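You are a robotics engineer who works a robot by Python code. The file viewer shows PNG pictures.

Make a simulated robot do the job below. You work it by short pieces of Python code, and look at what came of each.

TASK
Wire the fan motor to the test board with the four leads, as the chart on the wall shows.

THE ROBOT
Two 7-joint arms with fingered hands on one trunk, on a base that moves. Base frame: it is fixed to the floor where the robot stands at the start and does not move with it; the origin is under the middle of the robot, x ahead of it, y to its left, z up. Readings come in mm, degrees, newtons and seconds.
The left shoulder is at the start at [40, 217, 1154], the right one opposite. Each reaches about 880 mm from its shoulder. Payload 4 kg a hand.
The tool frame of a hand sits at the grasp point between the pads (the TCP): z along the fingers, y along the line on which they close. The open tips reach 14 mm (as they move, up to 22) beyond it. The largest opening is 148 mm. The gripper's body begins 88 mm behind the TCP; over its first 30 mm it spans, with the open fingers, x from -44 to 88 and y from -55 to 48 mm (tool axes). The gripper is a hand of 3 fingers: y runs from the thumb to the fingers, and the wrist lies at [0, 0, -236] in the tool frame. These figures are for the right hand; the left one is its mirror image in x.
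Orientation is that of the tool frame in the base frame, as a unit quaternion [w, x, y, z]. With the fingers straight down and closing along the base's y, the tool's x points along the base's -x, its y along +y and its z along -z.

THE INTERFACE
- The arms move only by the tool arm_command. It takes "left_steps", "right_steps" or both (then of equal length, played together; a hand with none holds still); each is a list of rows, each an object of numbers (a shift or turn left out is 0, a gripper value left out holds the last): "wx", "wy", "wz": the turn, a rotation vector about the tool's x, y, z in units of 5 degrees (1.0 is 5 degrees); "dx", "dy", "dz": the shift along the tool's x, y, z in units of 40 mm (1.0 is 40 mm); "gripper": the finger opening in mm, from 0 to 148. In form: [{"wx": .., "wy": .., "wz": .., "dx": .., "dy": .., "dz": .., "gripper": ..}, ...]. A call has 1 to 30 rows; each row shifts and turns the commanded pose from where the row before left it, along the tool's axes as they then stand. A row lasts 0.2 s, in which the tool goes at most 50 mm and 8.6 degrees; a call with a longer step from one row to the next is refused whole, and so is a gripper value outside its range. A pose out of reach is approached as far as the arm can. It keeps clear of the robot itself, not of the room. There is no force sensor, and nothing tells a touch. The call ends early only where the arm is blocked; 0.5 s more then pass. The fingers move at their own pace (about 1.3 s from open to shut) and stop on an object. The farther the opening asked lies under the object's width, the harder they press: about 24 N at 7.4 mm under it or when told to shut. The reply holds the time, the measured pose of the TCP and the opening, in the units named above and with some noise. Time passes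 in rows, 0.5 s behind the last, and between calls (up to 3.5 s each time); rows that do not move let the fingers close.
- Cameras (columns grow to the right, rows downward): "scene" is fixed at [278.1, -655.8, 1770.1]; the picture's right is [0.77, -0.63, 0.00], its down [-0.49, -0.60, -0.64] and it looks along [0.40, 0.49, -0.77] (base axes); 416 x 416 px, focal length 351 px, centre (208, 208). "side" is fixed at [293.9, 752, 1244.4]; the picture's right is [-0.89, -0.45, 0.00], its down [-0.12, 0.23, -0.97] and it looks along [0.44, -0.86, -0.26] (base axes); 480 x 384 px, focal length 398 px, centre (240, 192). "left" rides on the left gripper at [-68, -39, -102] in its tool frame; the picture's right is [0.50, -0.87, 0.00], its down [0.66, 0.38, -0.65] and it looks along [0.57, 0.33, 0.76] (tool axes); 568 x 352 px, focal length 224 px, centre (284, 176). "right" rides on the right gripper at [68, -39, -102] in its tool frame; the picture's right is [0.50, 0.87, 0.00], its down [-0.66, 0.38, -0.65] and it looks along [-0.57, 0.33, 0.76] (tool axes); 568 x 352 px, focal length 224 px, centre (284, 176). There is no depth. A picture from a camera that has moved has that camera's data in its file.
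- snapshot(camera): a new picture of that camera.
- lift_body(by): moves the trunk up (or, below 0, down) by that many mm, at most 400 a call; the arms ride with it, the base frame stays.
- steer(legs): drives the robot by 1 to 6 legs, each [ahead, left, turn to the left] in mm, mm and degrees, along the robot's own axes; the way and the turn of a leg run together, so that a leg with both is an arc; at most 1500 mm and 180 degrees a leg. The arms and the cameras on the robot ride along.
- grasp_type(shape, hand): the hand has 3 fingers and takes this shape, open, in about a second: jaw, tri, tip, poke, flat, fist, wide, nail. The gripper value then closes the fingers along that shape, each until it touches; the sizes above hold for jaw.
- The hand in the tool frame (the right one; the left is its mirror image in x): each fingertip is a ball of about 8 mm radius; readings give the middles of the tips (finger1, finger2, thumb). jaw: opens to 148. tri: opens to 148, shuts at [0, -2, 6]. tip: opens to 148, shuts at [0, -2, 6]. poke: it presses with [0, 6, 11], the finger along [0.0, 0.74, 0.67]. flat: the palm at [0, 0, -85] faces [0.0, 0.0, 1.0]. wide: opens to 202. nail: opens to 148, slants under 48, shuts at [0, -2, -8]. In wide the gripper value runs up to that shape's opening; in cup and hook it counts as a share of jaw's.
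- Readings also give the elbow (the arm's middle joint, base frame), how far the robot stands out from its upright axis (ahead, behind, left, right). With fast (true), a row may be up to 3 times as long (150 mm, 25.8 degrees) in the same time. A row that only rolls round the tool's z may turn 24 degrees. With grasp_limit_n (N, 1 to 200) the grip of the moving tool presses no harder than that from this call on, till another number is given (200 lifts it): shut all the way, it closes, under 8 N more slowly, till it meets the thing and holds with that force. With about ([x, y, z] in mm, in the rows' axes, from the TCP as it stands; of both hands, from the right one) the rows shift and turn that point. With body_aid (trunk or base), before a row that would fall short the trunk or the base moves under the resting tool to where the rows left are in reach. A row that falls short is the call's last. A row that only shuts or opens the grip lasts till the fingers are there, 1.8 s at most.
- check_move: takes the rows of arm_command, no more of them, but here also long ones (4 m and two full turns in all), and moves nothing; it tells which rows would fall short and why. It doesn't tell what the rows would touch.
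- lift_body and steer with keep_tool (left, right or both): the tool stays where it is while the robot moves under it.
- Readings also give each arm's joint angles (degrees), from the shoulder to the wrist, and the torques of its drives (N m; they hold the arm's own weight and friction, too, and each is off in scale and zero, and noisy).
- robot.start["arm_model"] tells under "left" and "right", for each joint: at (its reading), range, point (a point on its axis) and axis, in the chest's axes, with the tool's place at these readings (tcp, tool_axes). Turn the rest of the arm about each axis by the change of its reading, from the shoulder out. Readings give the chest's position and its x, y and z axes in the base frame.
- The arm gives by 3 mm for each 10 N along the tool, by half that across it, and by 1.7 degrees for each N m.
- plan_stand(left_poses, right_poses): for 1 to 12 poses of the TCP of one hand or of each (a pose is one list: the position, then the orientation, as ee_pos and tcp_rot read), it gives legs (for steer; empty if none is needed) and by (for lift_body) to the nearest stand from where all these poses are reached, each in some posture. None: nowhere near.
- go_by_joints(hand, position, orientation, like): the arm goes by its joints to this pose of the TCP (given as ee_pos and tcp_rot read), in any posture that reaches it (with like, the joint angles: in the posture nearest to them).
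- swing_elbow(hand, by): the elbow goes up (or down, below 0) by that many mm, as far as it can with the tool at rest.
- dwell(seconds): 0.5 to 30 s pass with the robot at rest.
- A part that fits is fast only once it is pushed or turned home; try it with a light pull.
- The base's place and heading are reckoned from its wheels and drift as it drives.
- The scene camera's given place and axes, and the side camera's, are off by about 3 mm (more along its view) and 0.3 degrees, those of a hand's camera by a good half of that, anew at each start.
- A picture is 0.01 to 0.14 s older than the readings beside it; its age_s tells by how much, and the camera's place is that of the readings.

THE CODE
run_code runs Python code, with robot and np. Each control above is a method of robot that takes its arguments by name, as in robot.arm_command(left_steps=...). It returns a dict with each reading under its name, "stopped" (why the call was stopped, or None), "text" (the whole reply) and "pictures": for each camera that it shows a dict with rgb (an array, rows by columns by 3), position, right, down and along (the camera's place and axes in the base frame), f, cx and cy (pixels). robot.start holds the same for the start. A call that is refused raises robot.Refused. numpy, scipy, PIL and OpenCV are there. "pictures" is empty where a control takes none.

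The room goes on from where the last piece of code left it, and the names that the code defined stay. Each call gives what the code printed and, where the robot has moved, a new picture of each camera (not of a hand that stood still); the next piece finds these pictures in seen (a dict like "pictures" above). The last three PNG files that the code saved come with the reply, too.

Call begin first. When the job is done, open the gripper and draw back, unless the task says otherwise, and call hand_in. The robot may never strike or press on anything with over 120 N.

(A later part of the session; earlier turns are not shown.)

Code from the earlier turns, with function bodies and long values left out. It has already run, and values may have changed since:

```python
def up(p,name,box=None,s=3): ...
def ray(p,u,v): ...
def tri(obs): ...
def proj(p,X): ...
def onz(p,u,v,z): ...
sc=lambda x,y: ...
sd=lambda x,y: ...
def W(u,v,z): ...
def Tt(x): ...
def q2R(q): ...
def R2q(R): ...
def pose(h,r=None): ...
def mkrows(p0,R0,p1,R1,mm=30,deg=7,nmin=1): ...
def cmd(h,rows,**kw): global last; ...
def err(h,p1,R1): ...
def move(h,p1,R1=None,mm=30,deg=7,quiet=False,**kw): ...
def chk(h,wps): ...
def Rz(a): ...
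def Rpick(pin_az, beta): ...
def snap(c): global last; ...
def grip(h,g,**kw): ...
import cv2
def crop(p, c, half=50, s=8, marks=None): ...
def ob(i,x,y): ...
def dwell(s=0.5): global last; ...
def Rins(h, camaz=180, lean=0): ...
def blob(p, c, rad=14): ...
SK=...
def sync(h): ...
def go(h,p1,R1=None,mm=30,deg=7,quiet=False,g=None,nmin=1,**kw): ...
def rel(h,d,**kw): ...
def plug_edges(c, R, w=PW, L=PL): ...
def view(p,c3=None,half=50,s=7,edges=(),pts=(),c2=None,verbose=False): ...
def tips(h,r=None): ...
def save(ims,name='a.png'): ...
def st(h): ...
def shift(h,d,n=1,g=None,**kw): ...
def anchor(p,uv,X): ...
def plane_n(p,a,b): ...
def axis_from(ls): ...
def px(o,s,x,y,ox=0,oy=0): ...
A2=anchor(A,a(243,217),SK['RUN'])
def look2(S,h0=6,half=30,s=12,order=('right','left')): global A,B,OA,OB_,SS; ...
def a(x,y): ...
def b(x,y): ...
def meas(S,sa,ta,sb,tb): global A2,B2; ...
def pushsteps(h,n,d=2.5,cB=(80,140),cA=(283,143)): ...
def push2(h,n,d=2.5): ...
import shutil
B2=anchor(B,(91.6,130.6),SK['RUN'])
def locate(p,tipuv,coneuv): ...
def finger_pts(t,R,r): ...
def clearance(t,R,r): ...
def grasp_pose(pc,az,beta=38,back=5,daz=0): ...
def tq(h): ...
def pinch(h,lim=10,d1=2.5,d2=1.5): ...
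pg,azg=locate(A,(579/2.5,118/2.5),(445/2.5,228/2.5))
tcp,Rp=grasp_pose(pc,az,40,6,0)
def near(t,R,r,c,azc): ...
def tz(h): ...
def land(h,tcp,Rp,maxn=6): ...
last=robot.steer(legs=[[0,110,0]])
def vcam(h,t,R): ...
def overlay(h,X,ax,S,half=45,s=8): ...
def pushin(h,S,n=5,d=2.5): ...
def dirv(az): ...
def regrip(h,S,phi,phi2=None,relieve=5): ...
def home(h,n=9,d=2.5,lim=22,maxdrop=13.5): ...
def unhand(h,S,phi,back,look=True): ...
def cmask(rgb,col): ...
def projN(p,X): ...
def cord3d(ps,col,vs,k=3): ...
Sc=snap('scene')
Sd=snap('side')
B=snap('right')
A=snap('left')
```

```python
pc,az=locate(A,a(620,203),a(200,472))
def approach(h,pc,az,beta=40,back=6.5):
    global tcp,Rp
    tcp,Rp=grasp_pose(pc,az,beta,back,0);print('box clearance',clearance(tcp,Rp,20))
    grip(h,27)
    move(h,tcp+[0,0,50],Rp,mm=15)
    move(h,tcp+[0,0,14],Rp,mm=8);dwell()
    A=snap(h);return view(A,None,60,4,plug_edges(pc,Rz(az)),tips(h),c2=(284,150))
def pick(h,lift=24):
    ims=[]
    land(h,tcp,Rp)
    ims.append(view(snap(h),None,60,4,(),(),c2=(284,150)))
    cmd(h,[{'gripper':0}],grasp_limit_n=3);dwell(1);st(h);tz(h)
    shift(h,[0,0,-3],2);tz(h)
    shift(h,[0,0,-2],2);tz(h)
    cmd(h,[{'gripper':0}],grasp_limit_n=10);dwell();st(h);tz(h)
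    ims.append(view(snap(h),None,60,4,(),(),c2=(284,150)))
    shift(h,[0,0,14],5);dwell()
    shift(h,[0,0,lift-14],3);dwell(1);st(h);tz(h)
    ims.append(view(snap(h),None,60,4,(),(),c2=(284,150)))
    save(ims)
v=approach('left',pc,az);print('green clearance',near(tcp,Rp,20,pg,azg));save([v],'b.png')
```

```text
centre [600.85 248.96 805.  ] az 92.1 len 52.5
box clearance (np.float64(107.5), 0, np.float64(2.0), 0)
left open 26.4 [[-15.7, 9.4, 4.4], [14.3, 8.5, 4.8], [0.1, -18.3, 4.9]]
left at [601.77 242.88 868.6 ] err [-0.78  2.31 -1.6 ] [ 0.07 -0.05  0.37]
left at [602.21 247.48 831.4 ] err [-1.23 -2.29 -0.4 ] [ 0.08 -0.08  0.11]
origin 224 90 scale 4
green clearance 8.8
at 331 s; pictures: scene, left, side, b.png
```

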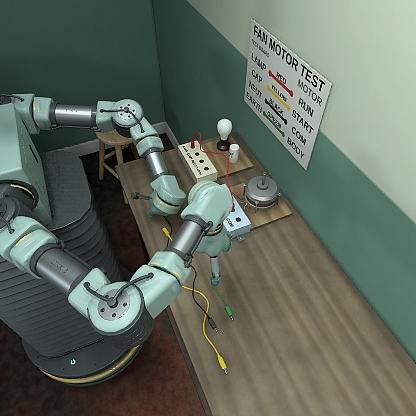

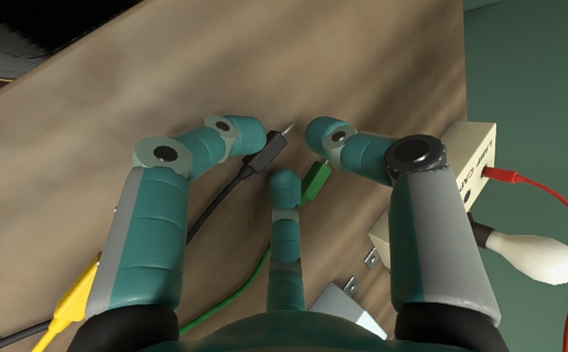

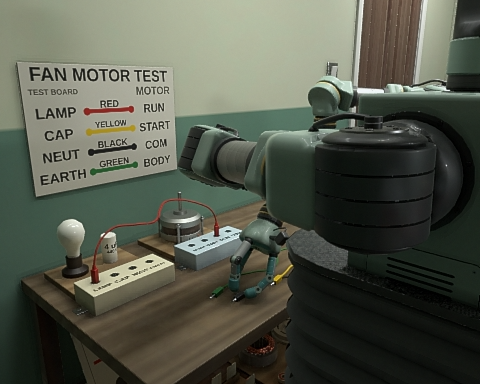

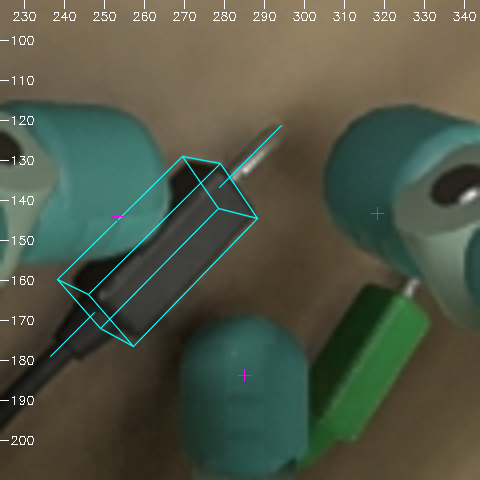

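```python
tcp=tcp+[0.5,0.5,0]
pick('left')
```

```text
left at [600.09 244.37 822.6 ] err [1.4  1.31 1.4 ] [ 0.09 -0.18 -0.29]
16.58
left tcp [600.32 245.38 820.4 ] open 26.9 tips [[-17.5, 11.0, 5.9], [17.8, 10.7, 6.0], [-0.1, -20.9, 5.4]] tq [15.66, -0.34, 5.18, -0.27, -0.04, 0.45, -0.11]
left tcp [599.4  243.86 819.5 ] open 26.8 tips [[-18.4, 10.4, 5.8], [19.3, 9.5, 5.6], [-0.1, -20.9, 5.4]] tq [14.42, -0.43, 5.11, 0.45, 0.2, 0.46, -0.14]
contact
   tips z [808.39 809.1  828.77] sep 37.7
origin 224 90 scale 4
left tcp [599.07 244.29 819.4 ] open 5.8 tips [[-11.7, 5.2, 6.4], [12.4, 6.4, 5.7], [0.5, -6.0, 4.9]] tq [15.81, -0.02, 5.31, 0.14, 0.02, 0.55, -0.15]
   tips z [811.19 810.88 819.49] sep 24.1
left tcp [599.55 244.43 819.  ] open 4.9 tips [[-11.7, 5.2, 6.4], [12.4, 6.4, 5.7], [0.5, -6.0, 4.9]] tq [13.7, -0.21, 4.04, 0.22, 0.03, 0.25, -0.16]
   tips z [810.74 810.53 819.11] sep 24.1
left tcp [599.57 244.02 818.7 ] open 5.3 tips [[-11.7, 5.2, 6.4], [13.4, 6.2, 6.6], [-0.4, -6.5, 5.9]] tq [12.28, -0.71, 4.22, 0.34, 0.09, 0.0, -0.18]
   tips z [810.44 809.67 818.41] sep 25.1
left tcp [599.91 243.91 818.1 ] open 5.3 tips [[-10.4, 4.1, 5.1], [11.5, 4.6, 5.0], [0.6, -6.0, 4.7]] tq [12.62, -0.34, 4.8, 0.85, 0.02, -0.33, -0.06]
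   tips z [811.55 811.32 818.41] sep 21.9
origin 224 90 scale 4
left tcp [599.57 244.74 829.3 ] open 5.5 tips [[-10.4, 4.1, 5.1], [11.5, 4.6, 5.0], [0.0, -4.3, 4.2]] tq [15.72, 0.41, 5.54, 0.8, 0.03, 0.52, -0.02]
left tcp [600.42 244.68 837.9 ] open 4.6 tips [[-10.7, 5.2, 4.9], [10.8, 4.6, 5.2], [-0.4, -3.6, 5.1]] tq [16.47, -0.38, 5.66, 0.15, 0.05, 0.61, -0.12]
left tcp [600.35 244.55 837.7 ] open 4.6 tips [[-10.7, 5.2, 4.9], [10.8, 4.6, 5.2], [-0.4, -3.6, 5.1]] tq [16.38, -0.11, 5.57, 0.5, 0.05, 0.57, -0.08]
   tips z [830.59 830.77 836.11] sep 21.5
origin 224 90 scale 4
at 342 s; pictures: scene, left, side, a.png
```

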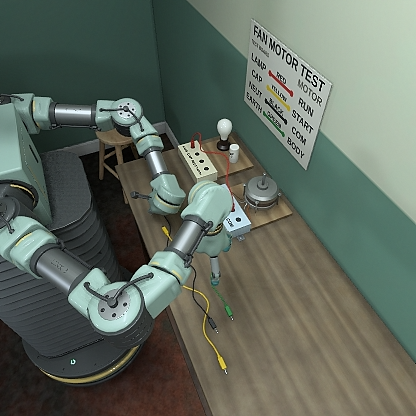

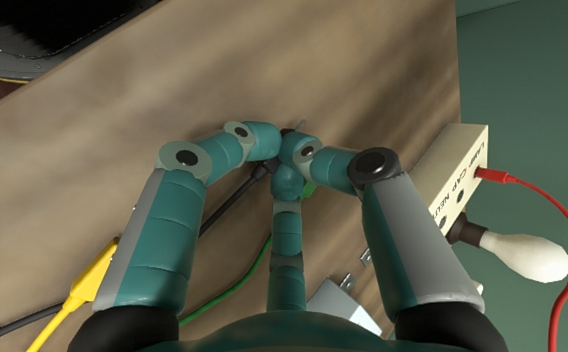

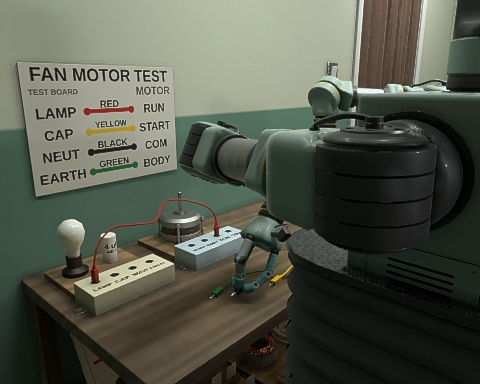

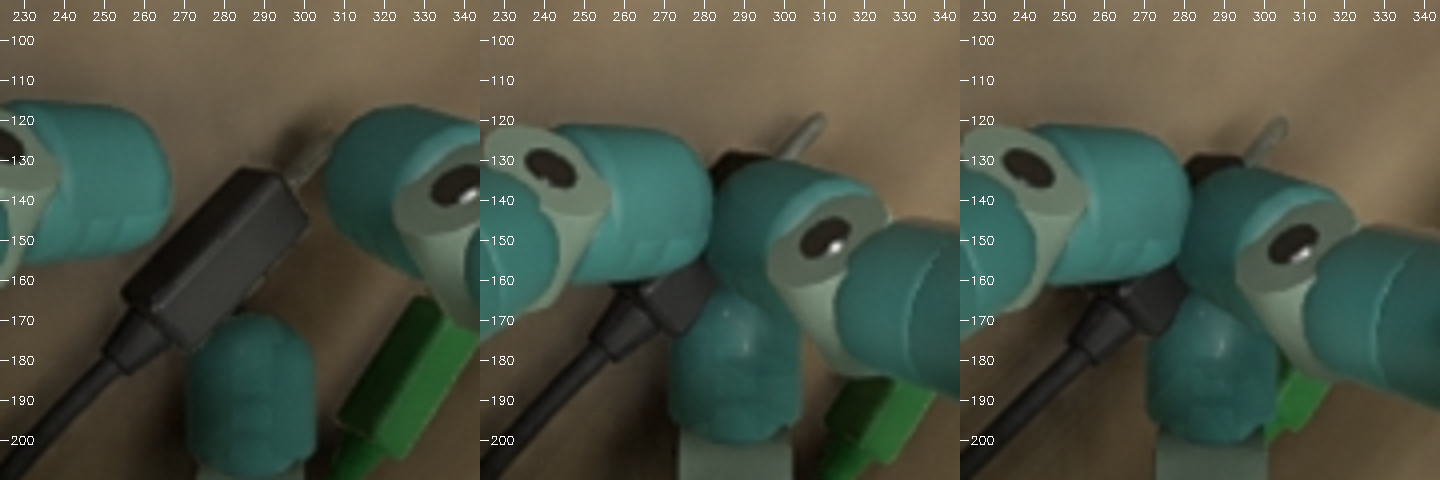

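```python
S=SK['NEUT'];Rh=Rpick(148,-45);tipT=np.array([0,-16,34.])
chk('left',[([650,300,860],Rpick(92,30)),([715,345,890],Rpick(110,0)),([760,365,905],Rpick(135,-30)),(S+[0,0,25]-Rh@tipT,Rh),(S-Rh@tipT,Rh)])
move('left',[650,300,860],Rpick(92,30),mm=8,deg=4);st('left')
move('left',[715,345,890],Rpick(110,0),mm=8,deg=4);st('left')
dwell();A=snap('left');B=snap('right');up(np.vstack([A['rgb'],B['rgb']]),'a.png',None,2)
```

```text
every row is in reach
left fingertips at the last pose, as now bent (base frame): [[875.0, 127.0, 880.0], [891.0, 142.0, 880.0], [879.0, 139.0, 873.0]]
left at [649.62 299.46 861.3 ] err [ 0.38  0.54 -1.3 ] [-0.13 -0.09  0.02]
left tcp [649.62 299.46 861.3 ] open 4.6 tips [[-10.7, 5.2, 4.9], [10.8, 4.6, 5.2], [-0.4, -3.6, 5.1]] tq [17.54, 1.02, 6.22, 0.86, -0.17, 0.45, -0.14]
left at [715.29 347.63 889.1 ] err [-0.29 -2.63  0.9 ] [ 0.18  0.18 -0.13]
left tcp [715.29 347.63 889.1 ] open 4.6 tips [[-10.7, 5.2, 4.9], [10.8, 4.6, 5.2], [-0.4, -3.6, 5.1]] tq [18.86, 0.86, 7.12, 1.05, 0.09, 0.3, -0.14]
at 348 s; pictures: scene, left, side, a.png
```

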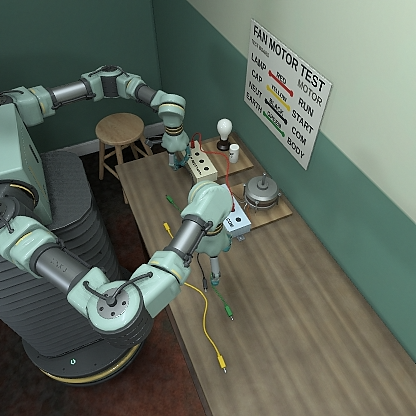

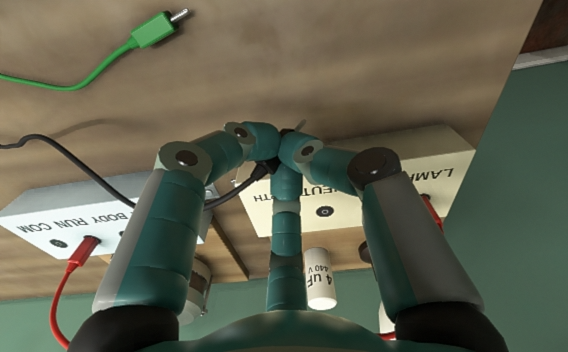

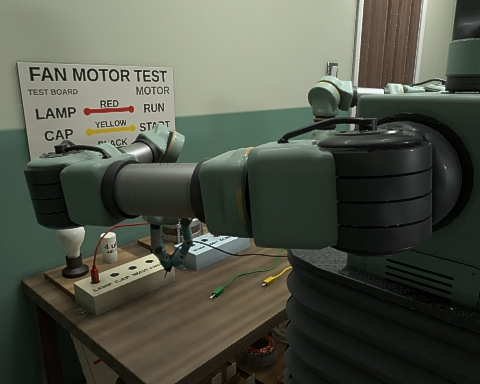

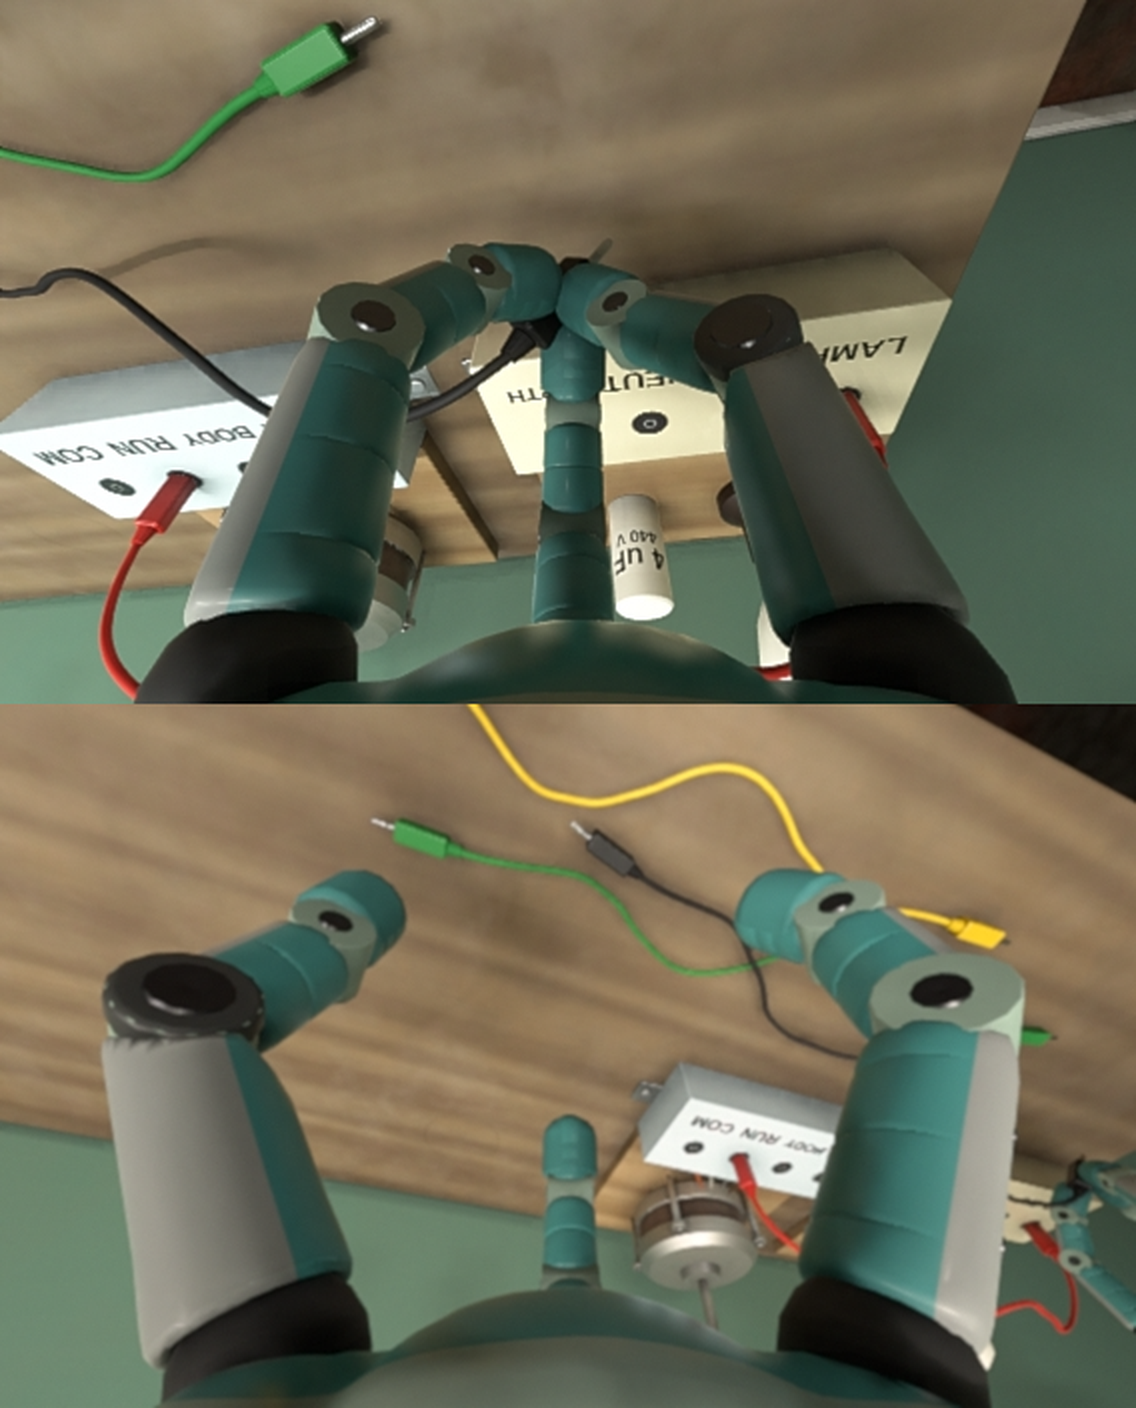

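```python
move('left',[760,365,905],Rpick(135,-30),mm=8,deg=4);st('left')
move('left',S+[-20,0,28]-Rh@tipT,Rh,mm=8,deg=4);st('left')
move('left',S+[0,0,20]-Rh@tipT,Rh,mm=6,deg=4);st('left')
move('right',[620,60,980],Rins('right',190));grip('right',30)
dwell();A=snap('left');B=snap('right');up(np.vstack([A['rgb'],B['rgb']]),'a.png',None,2)
```

```text
left at [760.23 363.22 905.5 ] err [-0.23  1.78 -0.5 ] [ 0.32 -0.01  0.16]
left tcp [760.23 363.22 905.5 ] open 4.6 tips [[-10.7, 5.2, 4.9], [10.8, 4.6, 5.2], [-0.4, -3.6, 5.1]] tq [16.26, 2.96, 7.15, 2.8, -0.07, -0.17, -0.13]
left at [785.36 376.46 906.8 ] err [ 0.75 -0.71  0.36] [-0.39 -0.1  -0.2 ]
left tcp [785.36 376.46 906.8 ] open 4.6 tips [[-10.7, 5.2, 4.9], [10.8, 4.6, 5.2], [-0.4, -3.6, 5.1]] tq [14.67, 3.22, 5.71, 4.11, -0.23, -0.33, -0.02]
left at [805.55 376.42 899.4 ] err [ 0.56 -0.68 -0.24] [-0.19  0.24 -0.13]
left tcp [805.55 376.42 899.4 ] open 4.6 tips [[-10.7, 5.2, 4.9], [10.8, 4.6, 5.2], [-0.4, -3.6, 5.1]] tq [15.63, 2.86, 6.17, 4.97, -0.25, -0.27, -0.04]
right at [621.32  59.67 978.4 ] err [-1.32  0.33  1.6 ] [ 0.35  0.22 -0.36]
right open 28.5 [[17.8, 11.3, 5.4], [-19.0, 11.3, 5.5], [0.2, -22.0, 5.8]]
at 358 s; pictures: scene, right, left, side, a.png
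```

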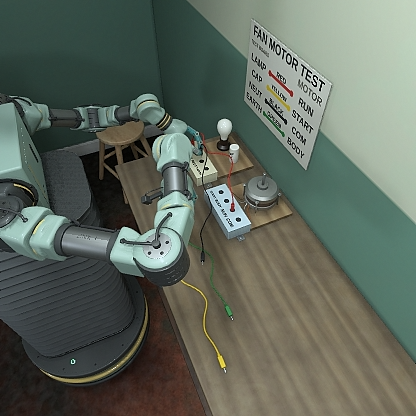

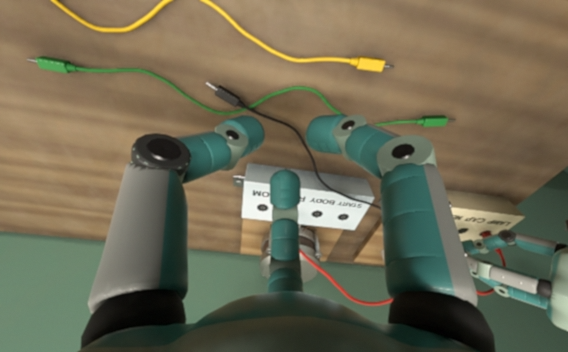

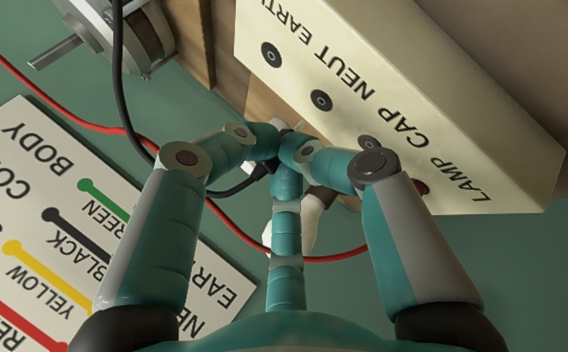

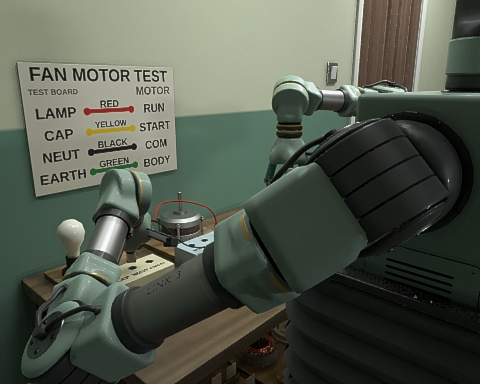

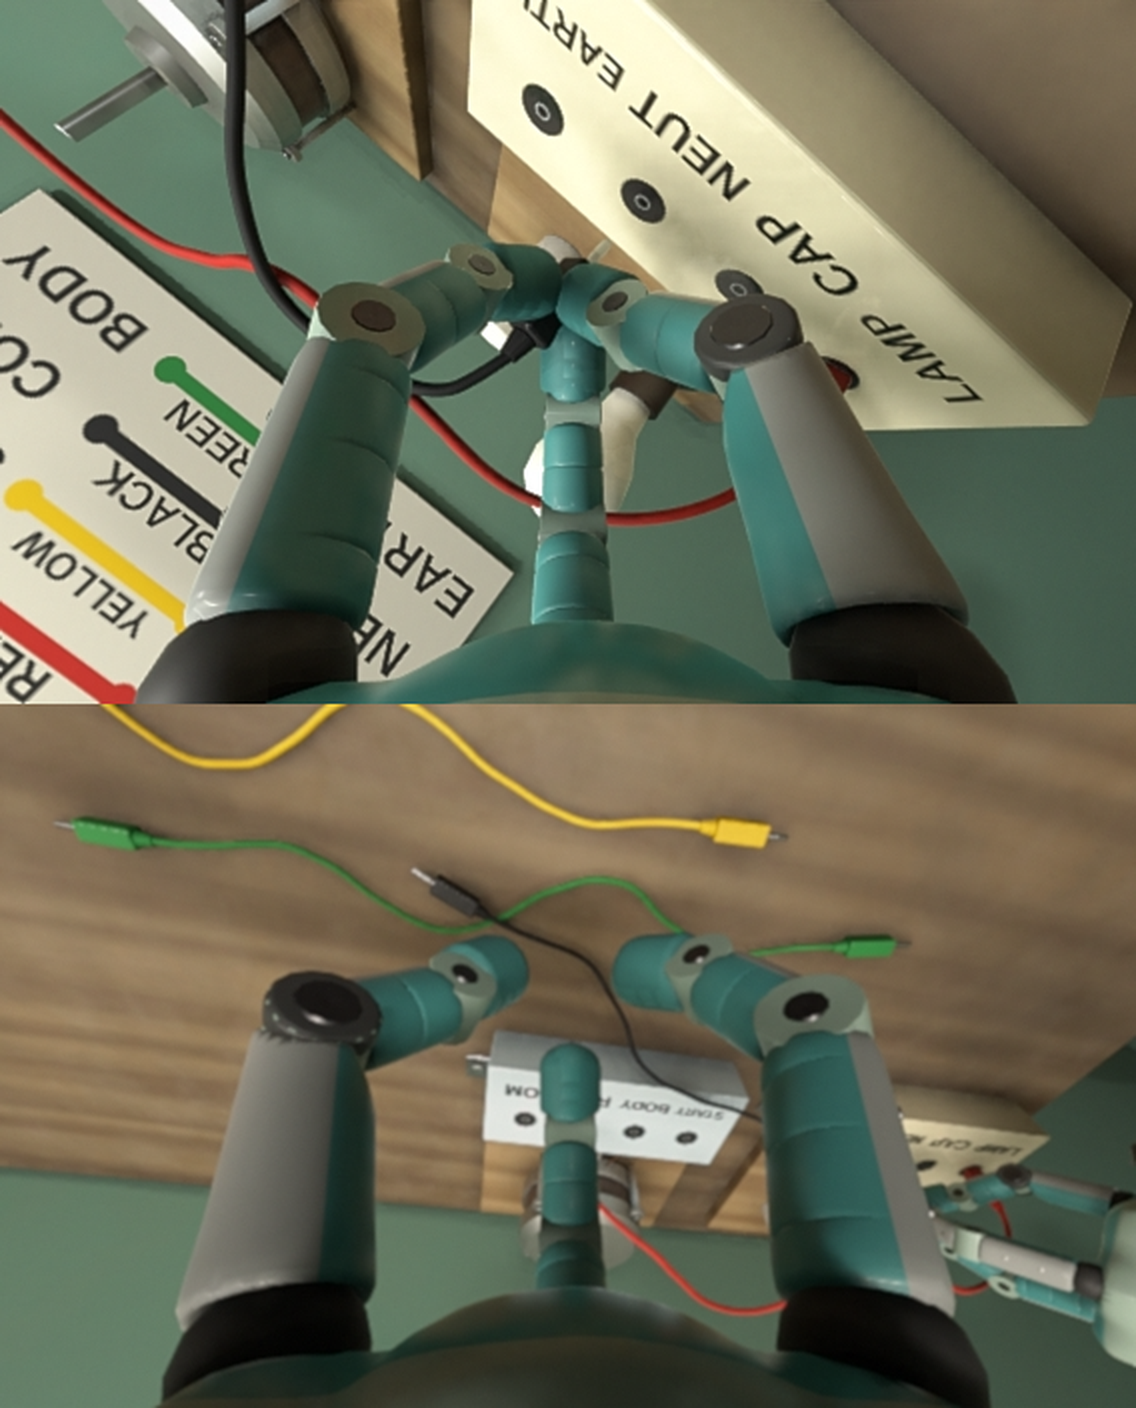

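```python
print(Tt(last['left_elbow']),last['left_joint angles'])
to=np.array([685,240,895.]);Ro=Rins('right',302)
print(proj(vcam('right',to,Ro),S),proj(vcam('right',to,Ro),S+[0,0,50]),vcam('right',to,Ro)['position'],vcam('left',*pose('left'))['position'])
chk('right',[([640,150,950],Rins('right',280)),(to,Ro)])
move('right',[640,150,950],Rins('right',280),deg=8);move('right',to,Ro,mm=15)
move('left',S+[0,0,12]-Rh@tipT,Rh,mm=6)
look2(S,20,45,8,('left','right'))
```

```text
[478.79 643.08 949.7 ] [47.3, 30.7, -41.1, 105.9, -163.0, 89.4, 170.9]
[ 74.43 162.23] [ 23.3  206.13] [726.23 173.9  997.5 ] [686.8  370.96 943.25]
every row is in reach
right fingertips at the last pose, as now bent (base frame): [[710.0, 27.0, 890.0], [720.0, 64.0, 890.0], [748.0, 37.0, 890.0]]
right at [641.12 151.69 950.1 ] err [-1.12 -1.69 -0.1 ] [-0.25 -0.07  0.25]
right at [684.8  239.54 897.1 ] err [ 0.2   0.46 -2.1 ] [-0.09  0.07  0.13]
left at [808.59 374.9  891.5 ] err [-2.48  0.85 -0.34] [0.3  0.05 0.36]
origin 255 83 scale 8
origin 14 133 scale 8
at 366 s; pictures: scene, right, left, side, a.png
```

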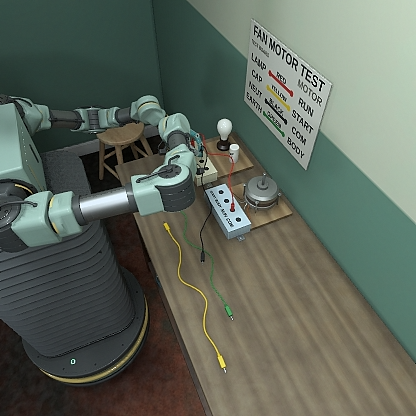

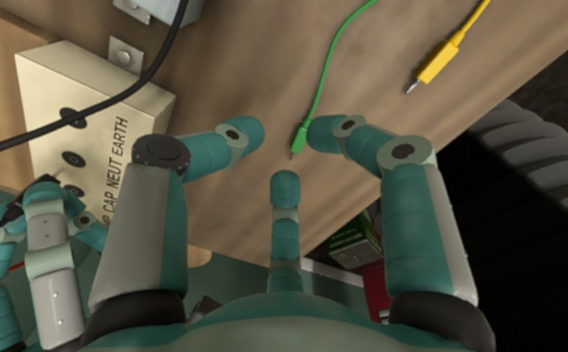

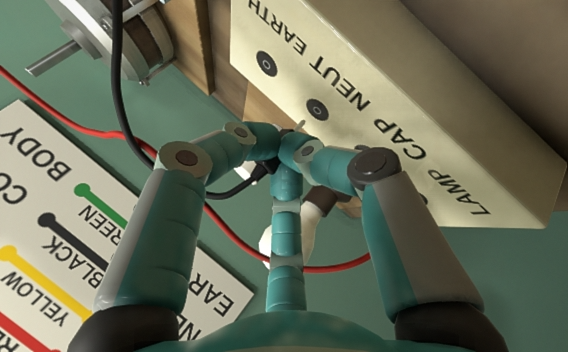

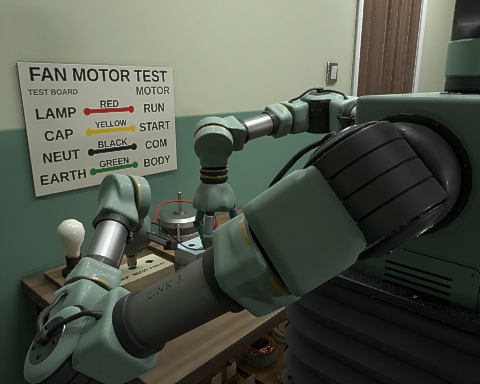

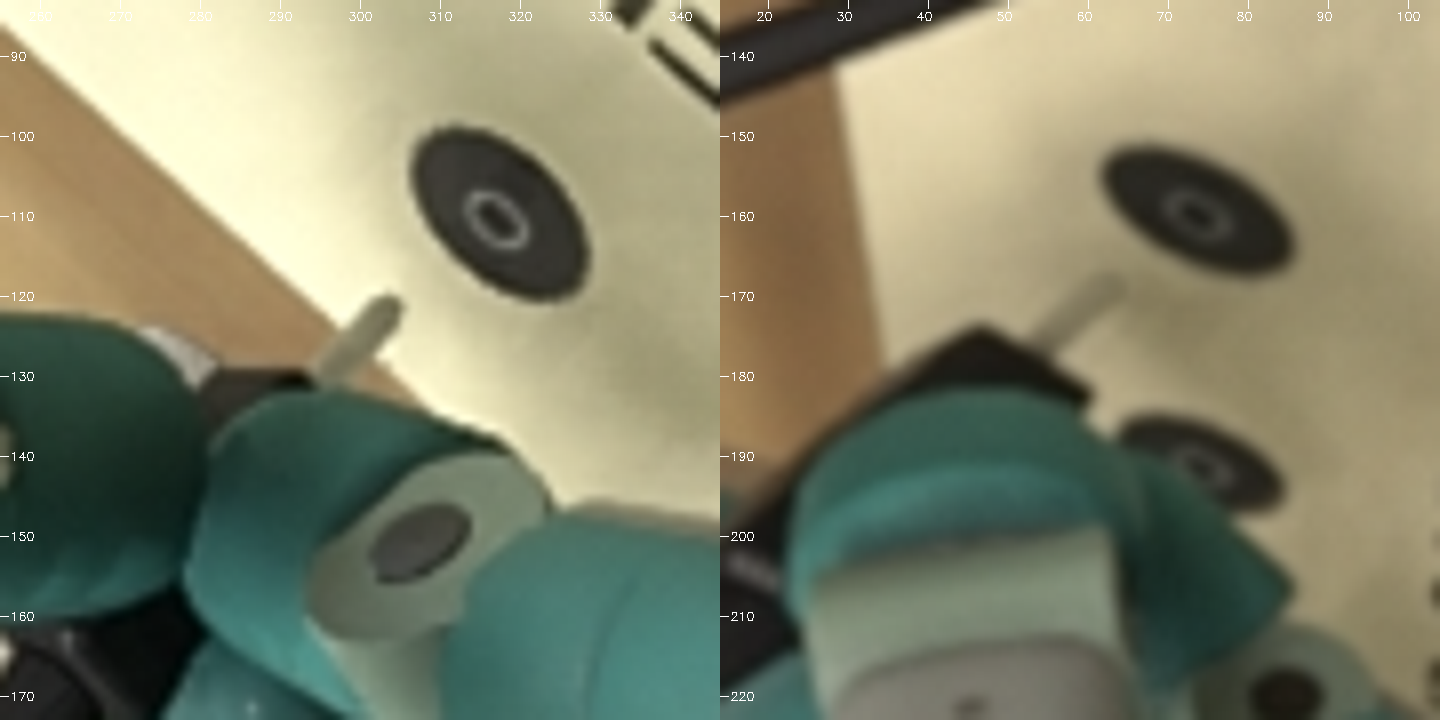

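```python
d=meas(S,(497,219),(396,298),(1197,212),(1122,276))
print(A2['position']-A['position'],B2['position']-B['position'])
ax,e=axis_from([(A,a(396,298),(254,180)),(B,b(975,326),b(735,545)),(B,b(1122,276),b(1035,350))]);print(ax,e)
overlay('left',S+d,ax,S);shutil.copy('a.png','b.png')
shift('left',[-d[0],-d[1],-d[2]+4.5],4)
look2(S,6,30,12,('left','right'))
```

```text
tip-socket [-0.87 -1.87 12.56] [0.2, 0.2]
[-0.47 -0.63 -0.65] [-2.41  1.89  0.92]
[ 0.01 -0.03 -1.  ] [-0.   -0.02  0.02]
tool frame tip [ -1.78 -17.16  32.25] [-0.02 -0.69  0.72]
origin 232 107 scale 8
origin -11 150 scale 8
left tcp [807.69 376.93 882.9 ] open 4.6 tips [[-10.7, 5.2, 4.9], [10.8, 4.6, 5.2], [-0.4, -3.6, 5.1]] tq [14.48, 2.51, 6.34, 5.05, -0.22, -0.39, -0.02]
origin 271 91 scale 12
origin 41 137 scale 12
at 368 s; pictures: scene, left, side, b.png, a.png
```

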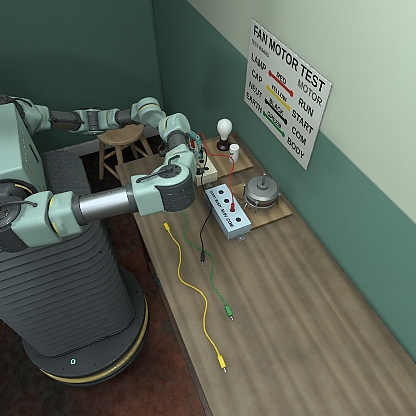

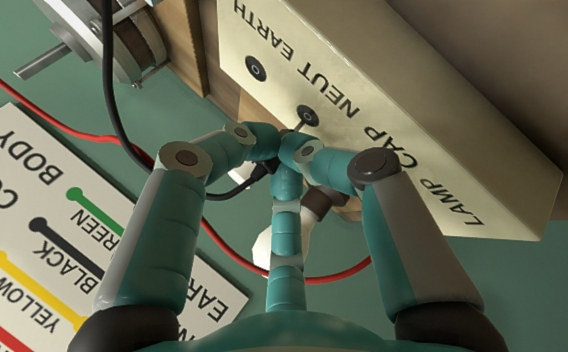

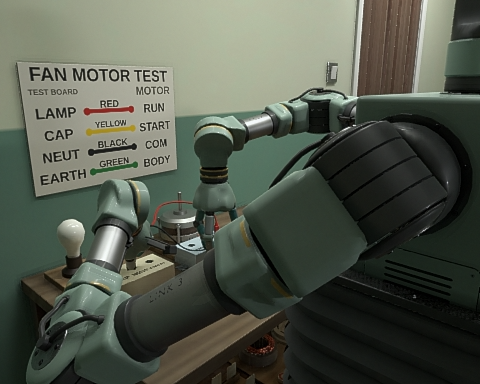

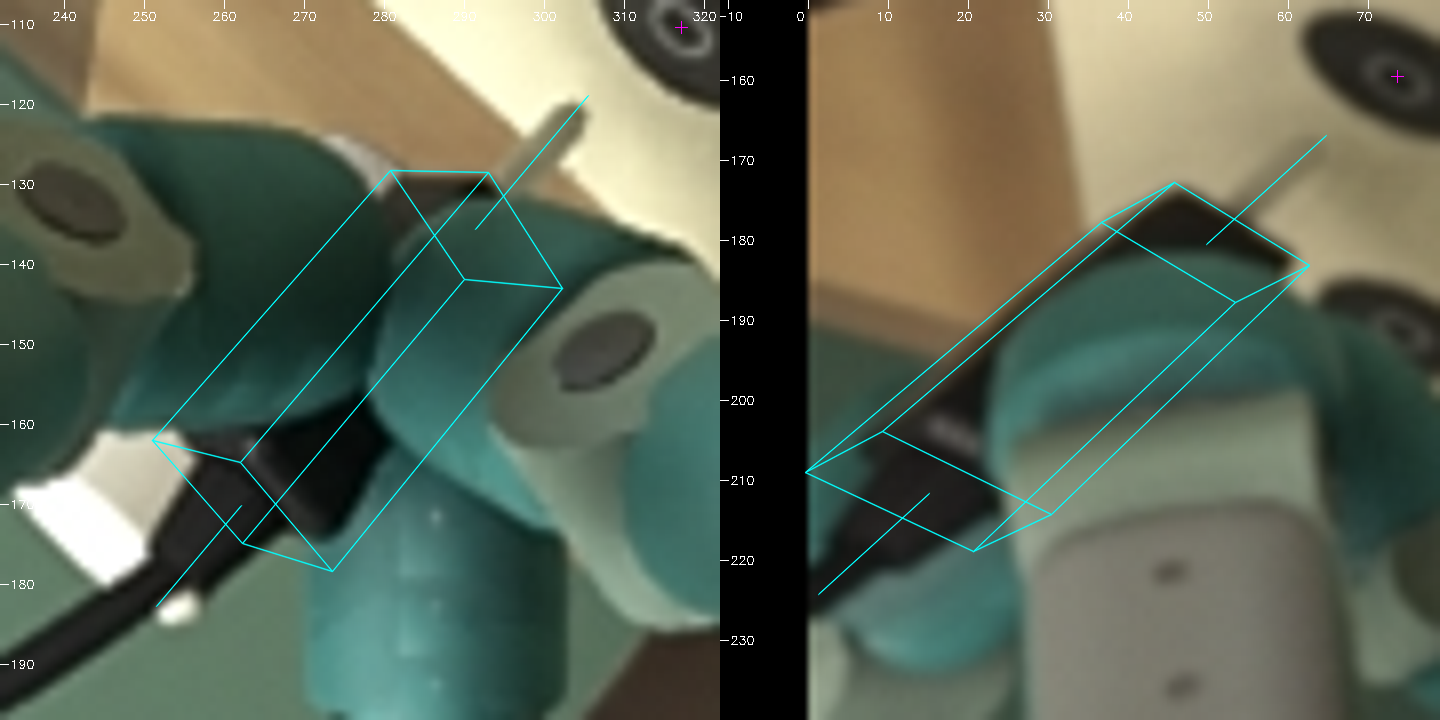

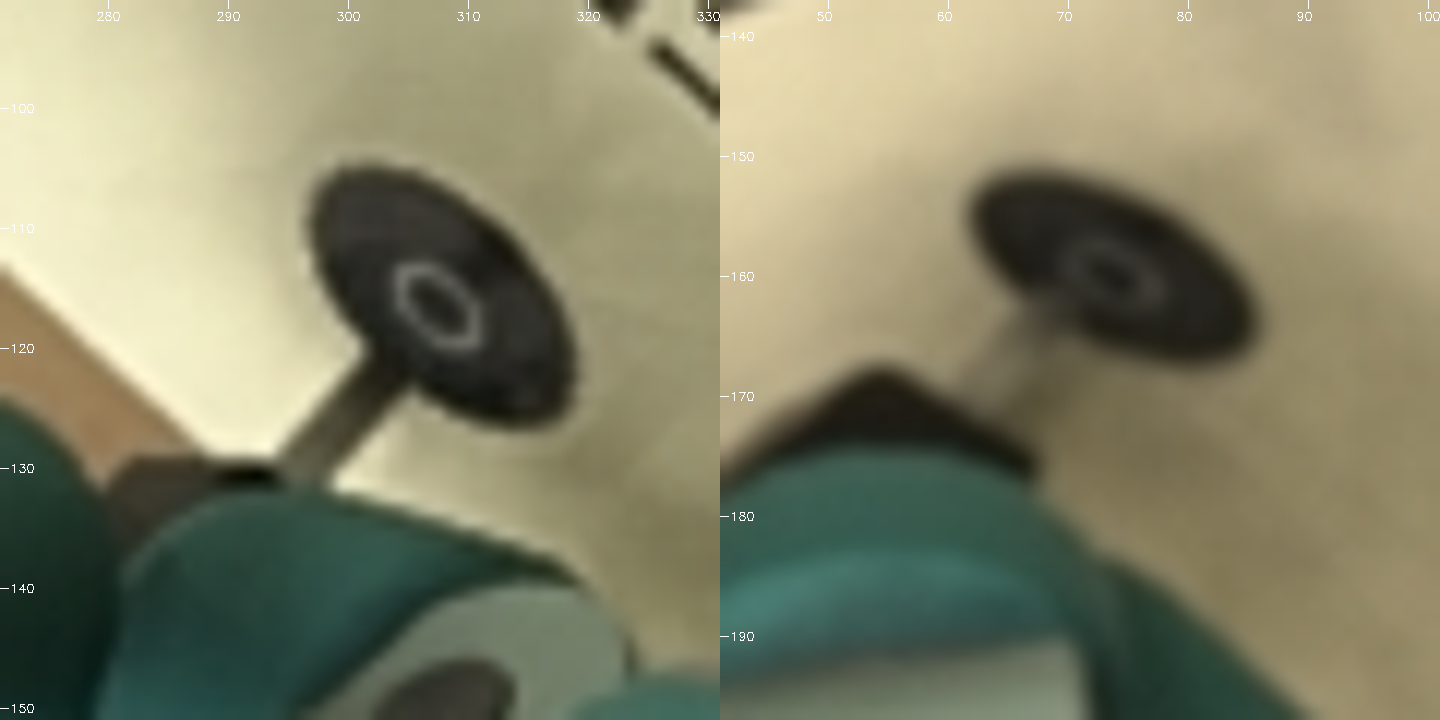

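```python
d=meas(S,(438,304),(402,351),(1112,276),(1086,299))
shift('left',[-d[0],-d[1],-1],1)
shift('left',[0,0,-d[2]-1.5],3)
look2(S,6,30,12,('left','right'))
```

```text
tip-socket [0.14 0.08 3.12] [0.5, 0.5]
left tcp [809.07 376.49 879.8 ] open 4.6 tips [[-10.7, 5.2, 4.9], [10.8, 4.6, 5.2], [-0.4, -3.6, 5.1]] tq [14.52, 4.08, 6.18, 4.84, -0.07, -0.41, -0.09]
left tcp [806.83 376.68 876.7 ] open 4.6 tips [[-10.7, 5.2, 4.9], [10.8, 4.6, 5.2], [-0.4, -3.6, 5.1]] tq [14.65, 3.76, 5.31, 5.0, -0.16, -0.29, -0.01]
origin 267 99 scale 12
origin 41 137 scale 12
at 371 s; pictures: scene, left, side, a.png
```

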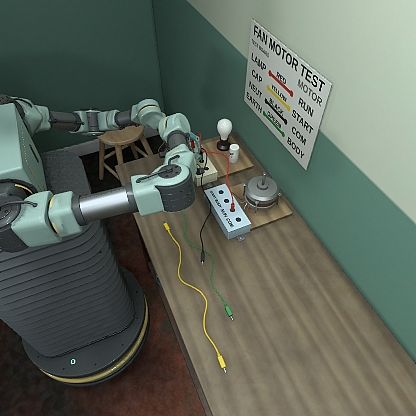

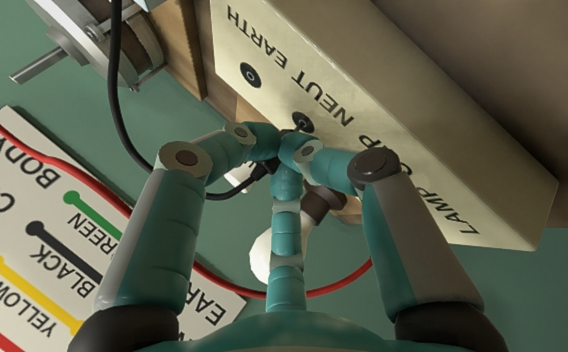

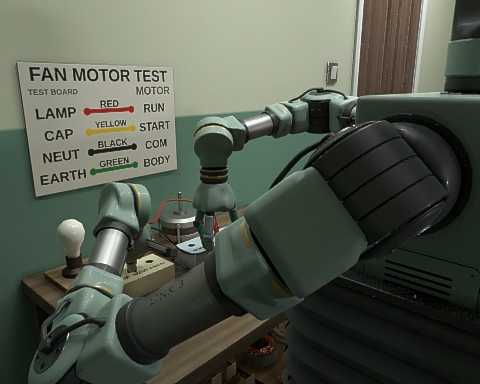

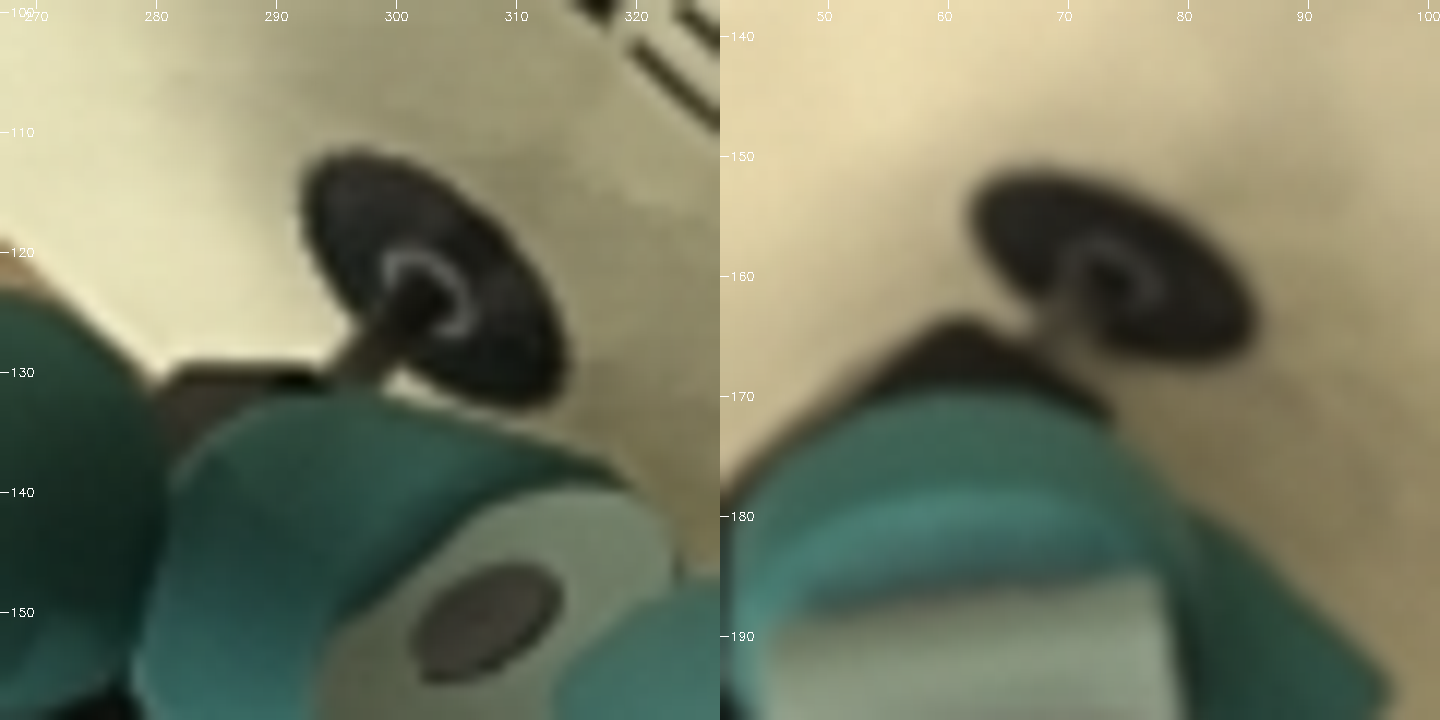

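```python
pushin('left',S,5);shutil.copy('a.png','c.png')
move('right',[660,190,905],Ro,mm=15)
chk('left',[(S+[0,0,44]+dirv(148)*4,Rpick(148,-24)),(S+[0,0,38]+dirv(148)*2,Rpick(148,0))])
regrip('left',S,148)
```

```text
left tcp [807.03 377.05 876.6 ] open 4.7 tips [[-10.7, 5.2, 4.9], [10.8, 4.6, 5.2], [-0.4, -3.6, 5.1]] tq [13.37, 2.58, 4.68, 3.53, -0.15, -0.15, -0.08]
left tcp [805.78 377.42 874.3 ] open 4.8 tips [[-10.7, 5.2, 4.9], [11.5, 6.3, 5.8], [-0.4, -3.6, 5.1]] tq [12.65, 3.9, 5.03, 3.97, -0.06, 0.07, -0.1]
origin 244 105 scale 6
origin 20 136 scale 6
left tcp [807.51 376.46 871.  ] open 4.8 tips [[-10.7, 5.2, 4.9], [11.5, 6.3, 5.8], [-0.4, -3.6, 5.1]] tq [12.18, 3.06, 4.39, 3.3, -0.12, 0.18, -0.14]
left tcp [806.21 377.03 870.7 ] open 4.7 tips [[-10.7, 5.2, 4.9], [11.5, 6.3, 5.8], [-0.6, -3.0, 3.9]] tq [12.23, 3.48, 3.96, 3.26, -0.03, 0.36, -0.16]
origin 244 105 scale 6
origin 20 136 scale 6
left tcp [807.29 376.51 869.4 ] open 4.8 tips [[-10.7, 5.2, 4.9], [11.5, 6.3, 5.8], [-0.2, -3.6, 4.2]] tq [10.82, 3.37, 3.4, 2.9, 0.06, 0.57, -0.13]
origin 244 105 scale 6
origin 20 136 scale 6
right at [660.28 189.02 905.5 ] err [-0.28  0.98 -0.5 ] [ 0.05 -0.32 -0.35]
every row is in reach
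left fingertips at the last pose, as now bent (base frame): [[881.0, 120.0, 872.0], [898.0, 134.0, 872.0], [884.0, 134.0, 874.0]]
left tcp [807.47 376.24 869.8 ] open 4.7 tips [[-10.5, 4.7, 5.3], [11.5, 6.3, 5.8], [0.0, -3.4, 4.4]] tq [14.55, 2.68, 4.32, 3.65, -0.11, 0.09, -0.16]
left open 15.1 [[-13.9, 7.3, 5.9], [13.9, 7.5, 5.0], [-0.2, -14.4, 5.1]]
left tcp [802.28 377.67 877.8 ] open 15.0 tips [[-13.9, 7.3, 5.9], [13.9, 7.5, 5.0], [-0.1, -14.8, 6.7]] tq [15.55, 3.87, 5.77, 4.97, -0.1, -0.19, -0.02]
left open 29.8 [[-20.0, 11.6, 5.7], [20.1, 11.1, 6.2], [-0.1, -22.1, 6.8]]
left at [815.57 371.6  889.1 ] err [-2.06 -0.48 -1.3 ] [-0.07 -0.06 -0.33]
left at [814.4  370.22 881.6 ] err [ 0.8  -0.16  0.2 ] [-0.25 -0.05  0.06]
left at [817.35 371.17 877.6 ] err [-2.15 -1.11 -0.8 ] [0.41 0.02 0.16]
origin 239 100 scale 8
at 384 s; pictures: scene, right, left, side, c.png, b.png, a.png
```

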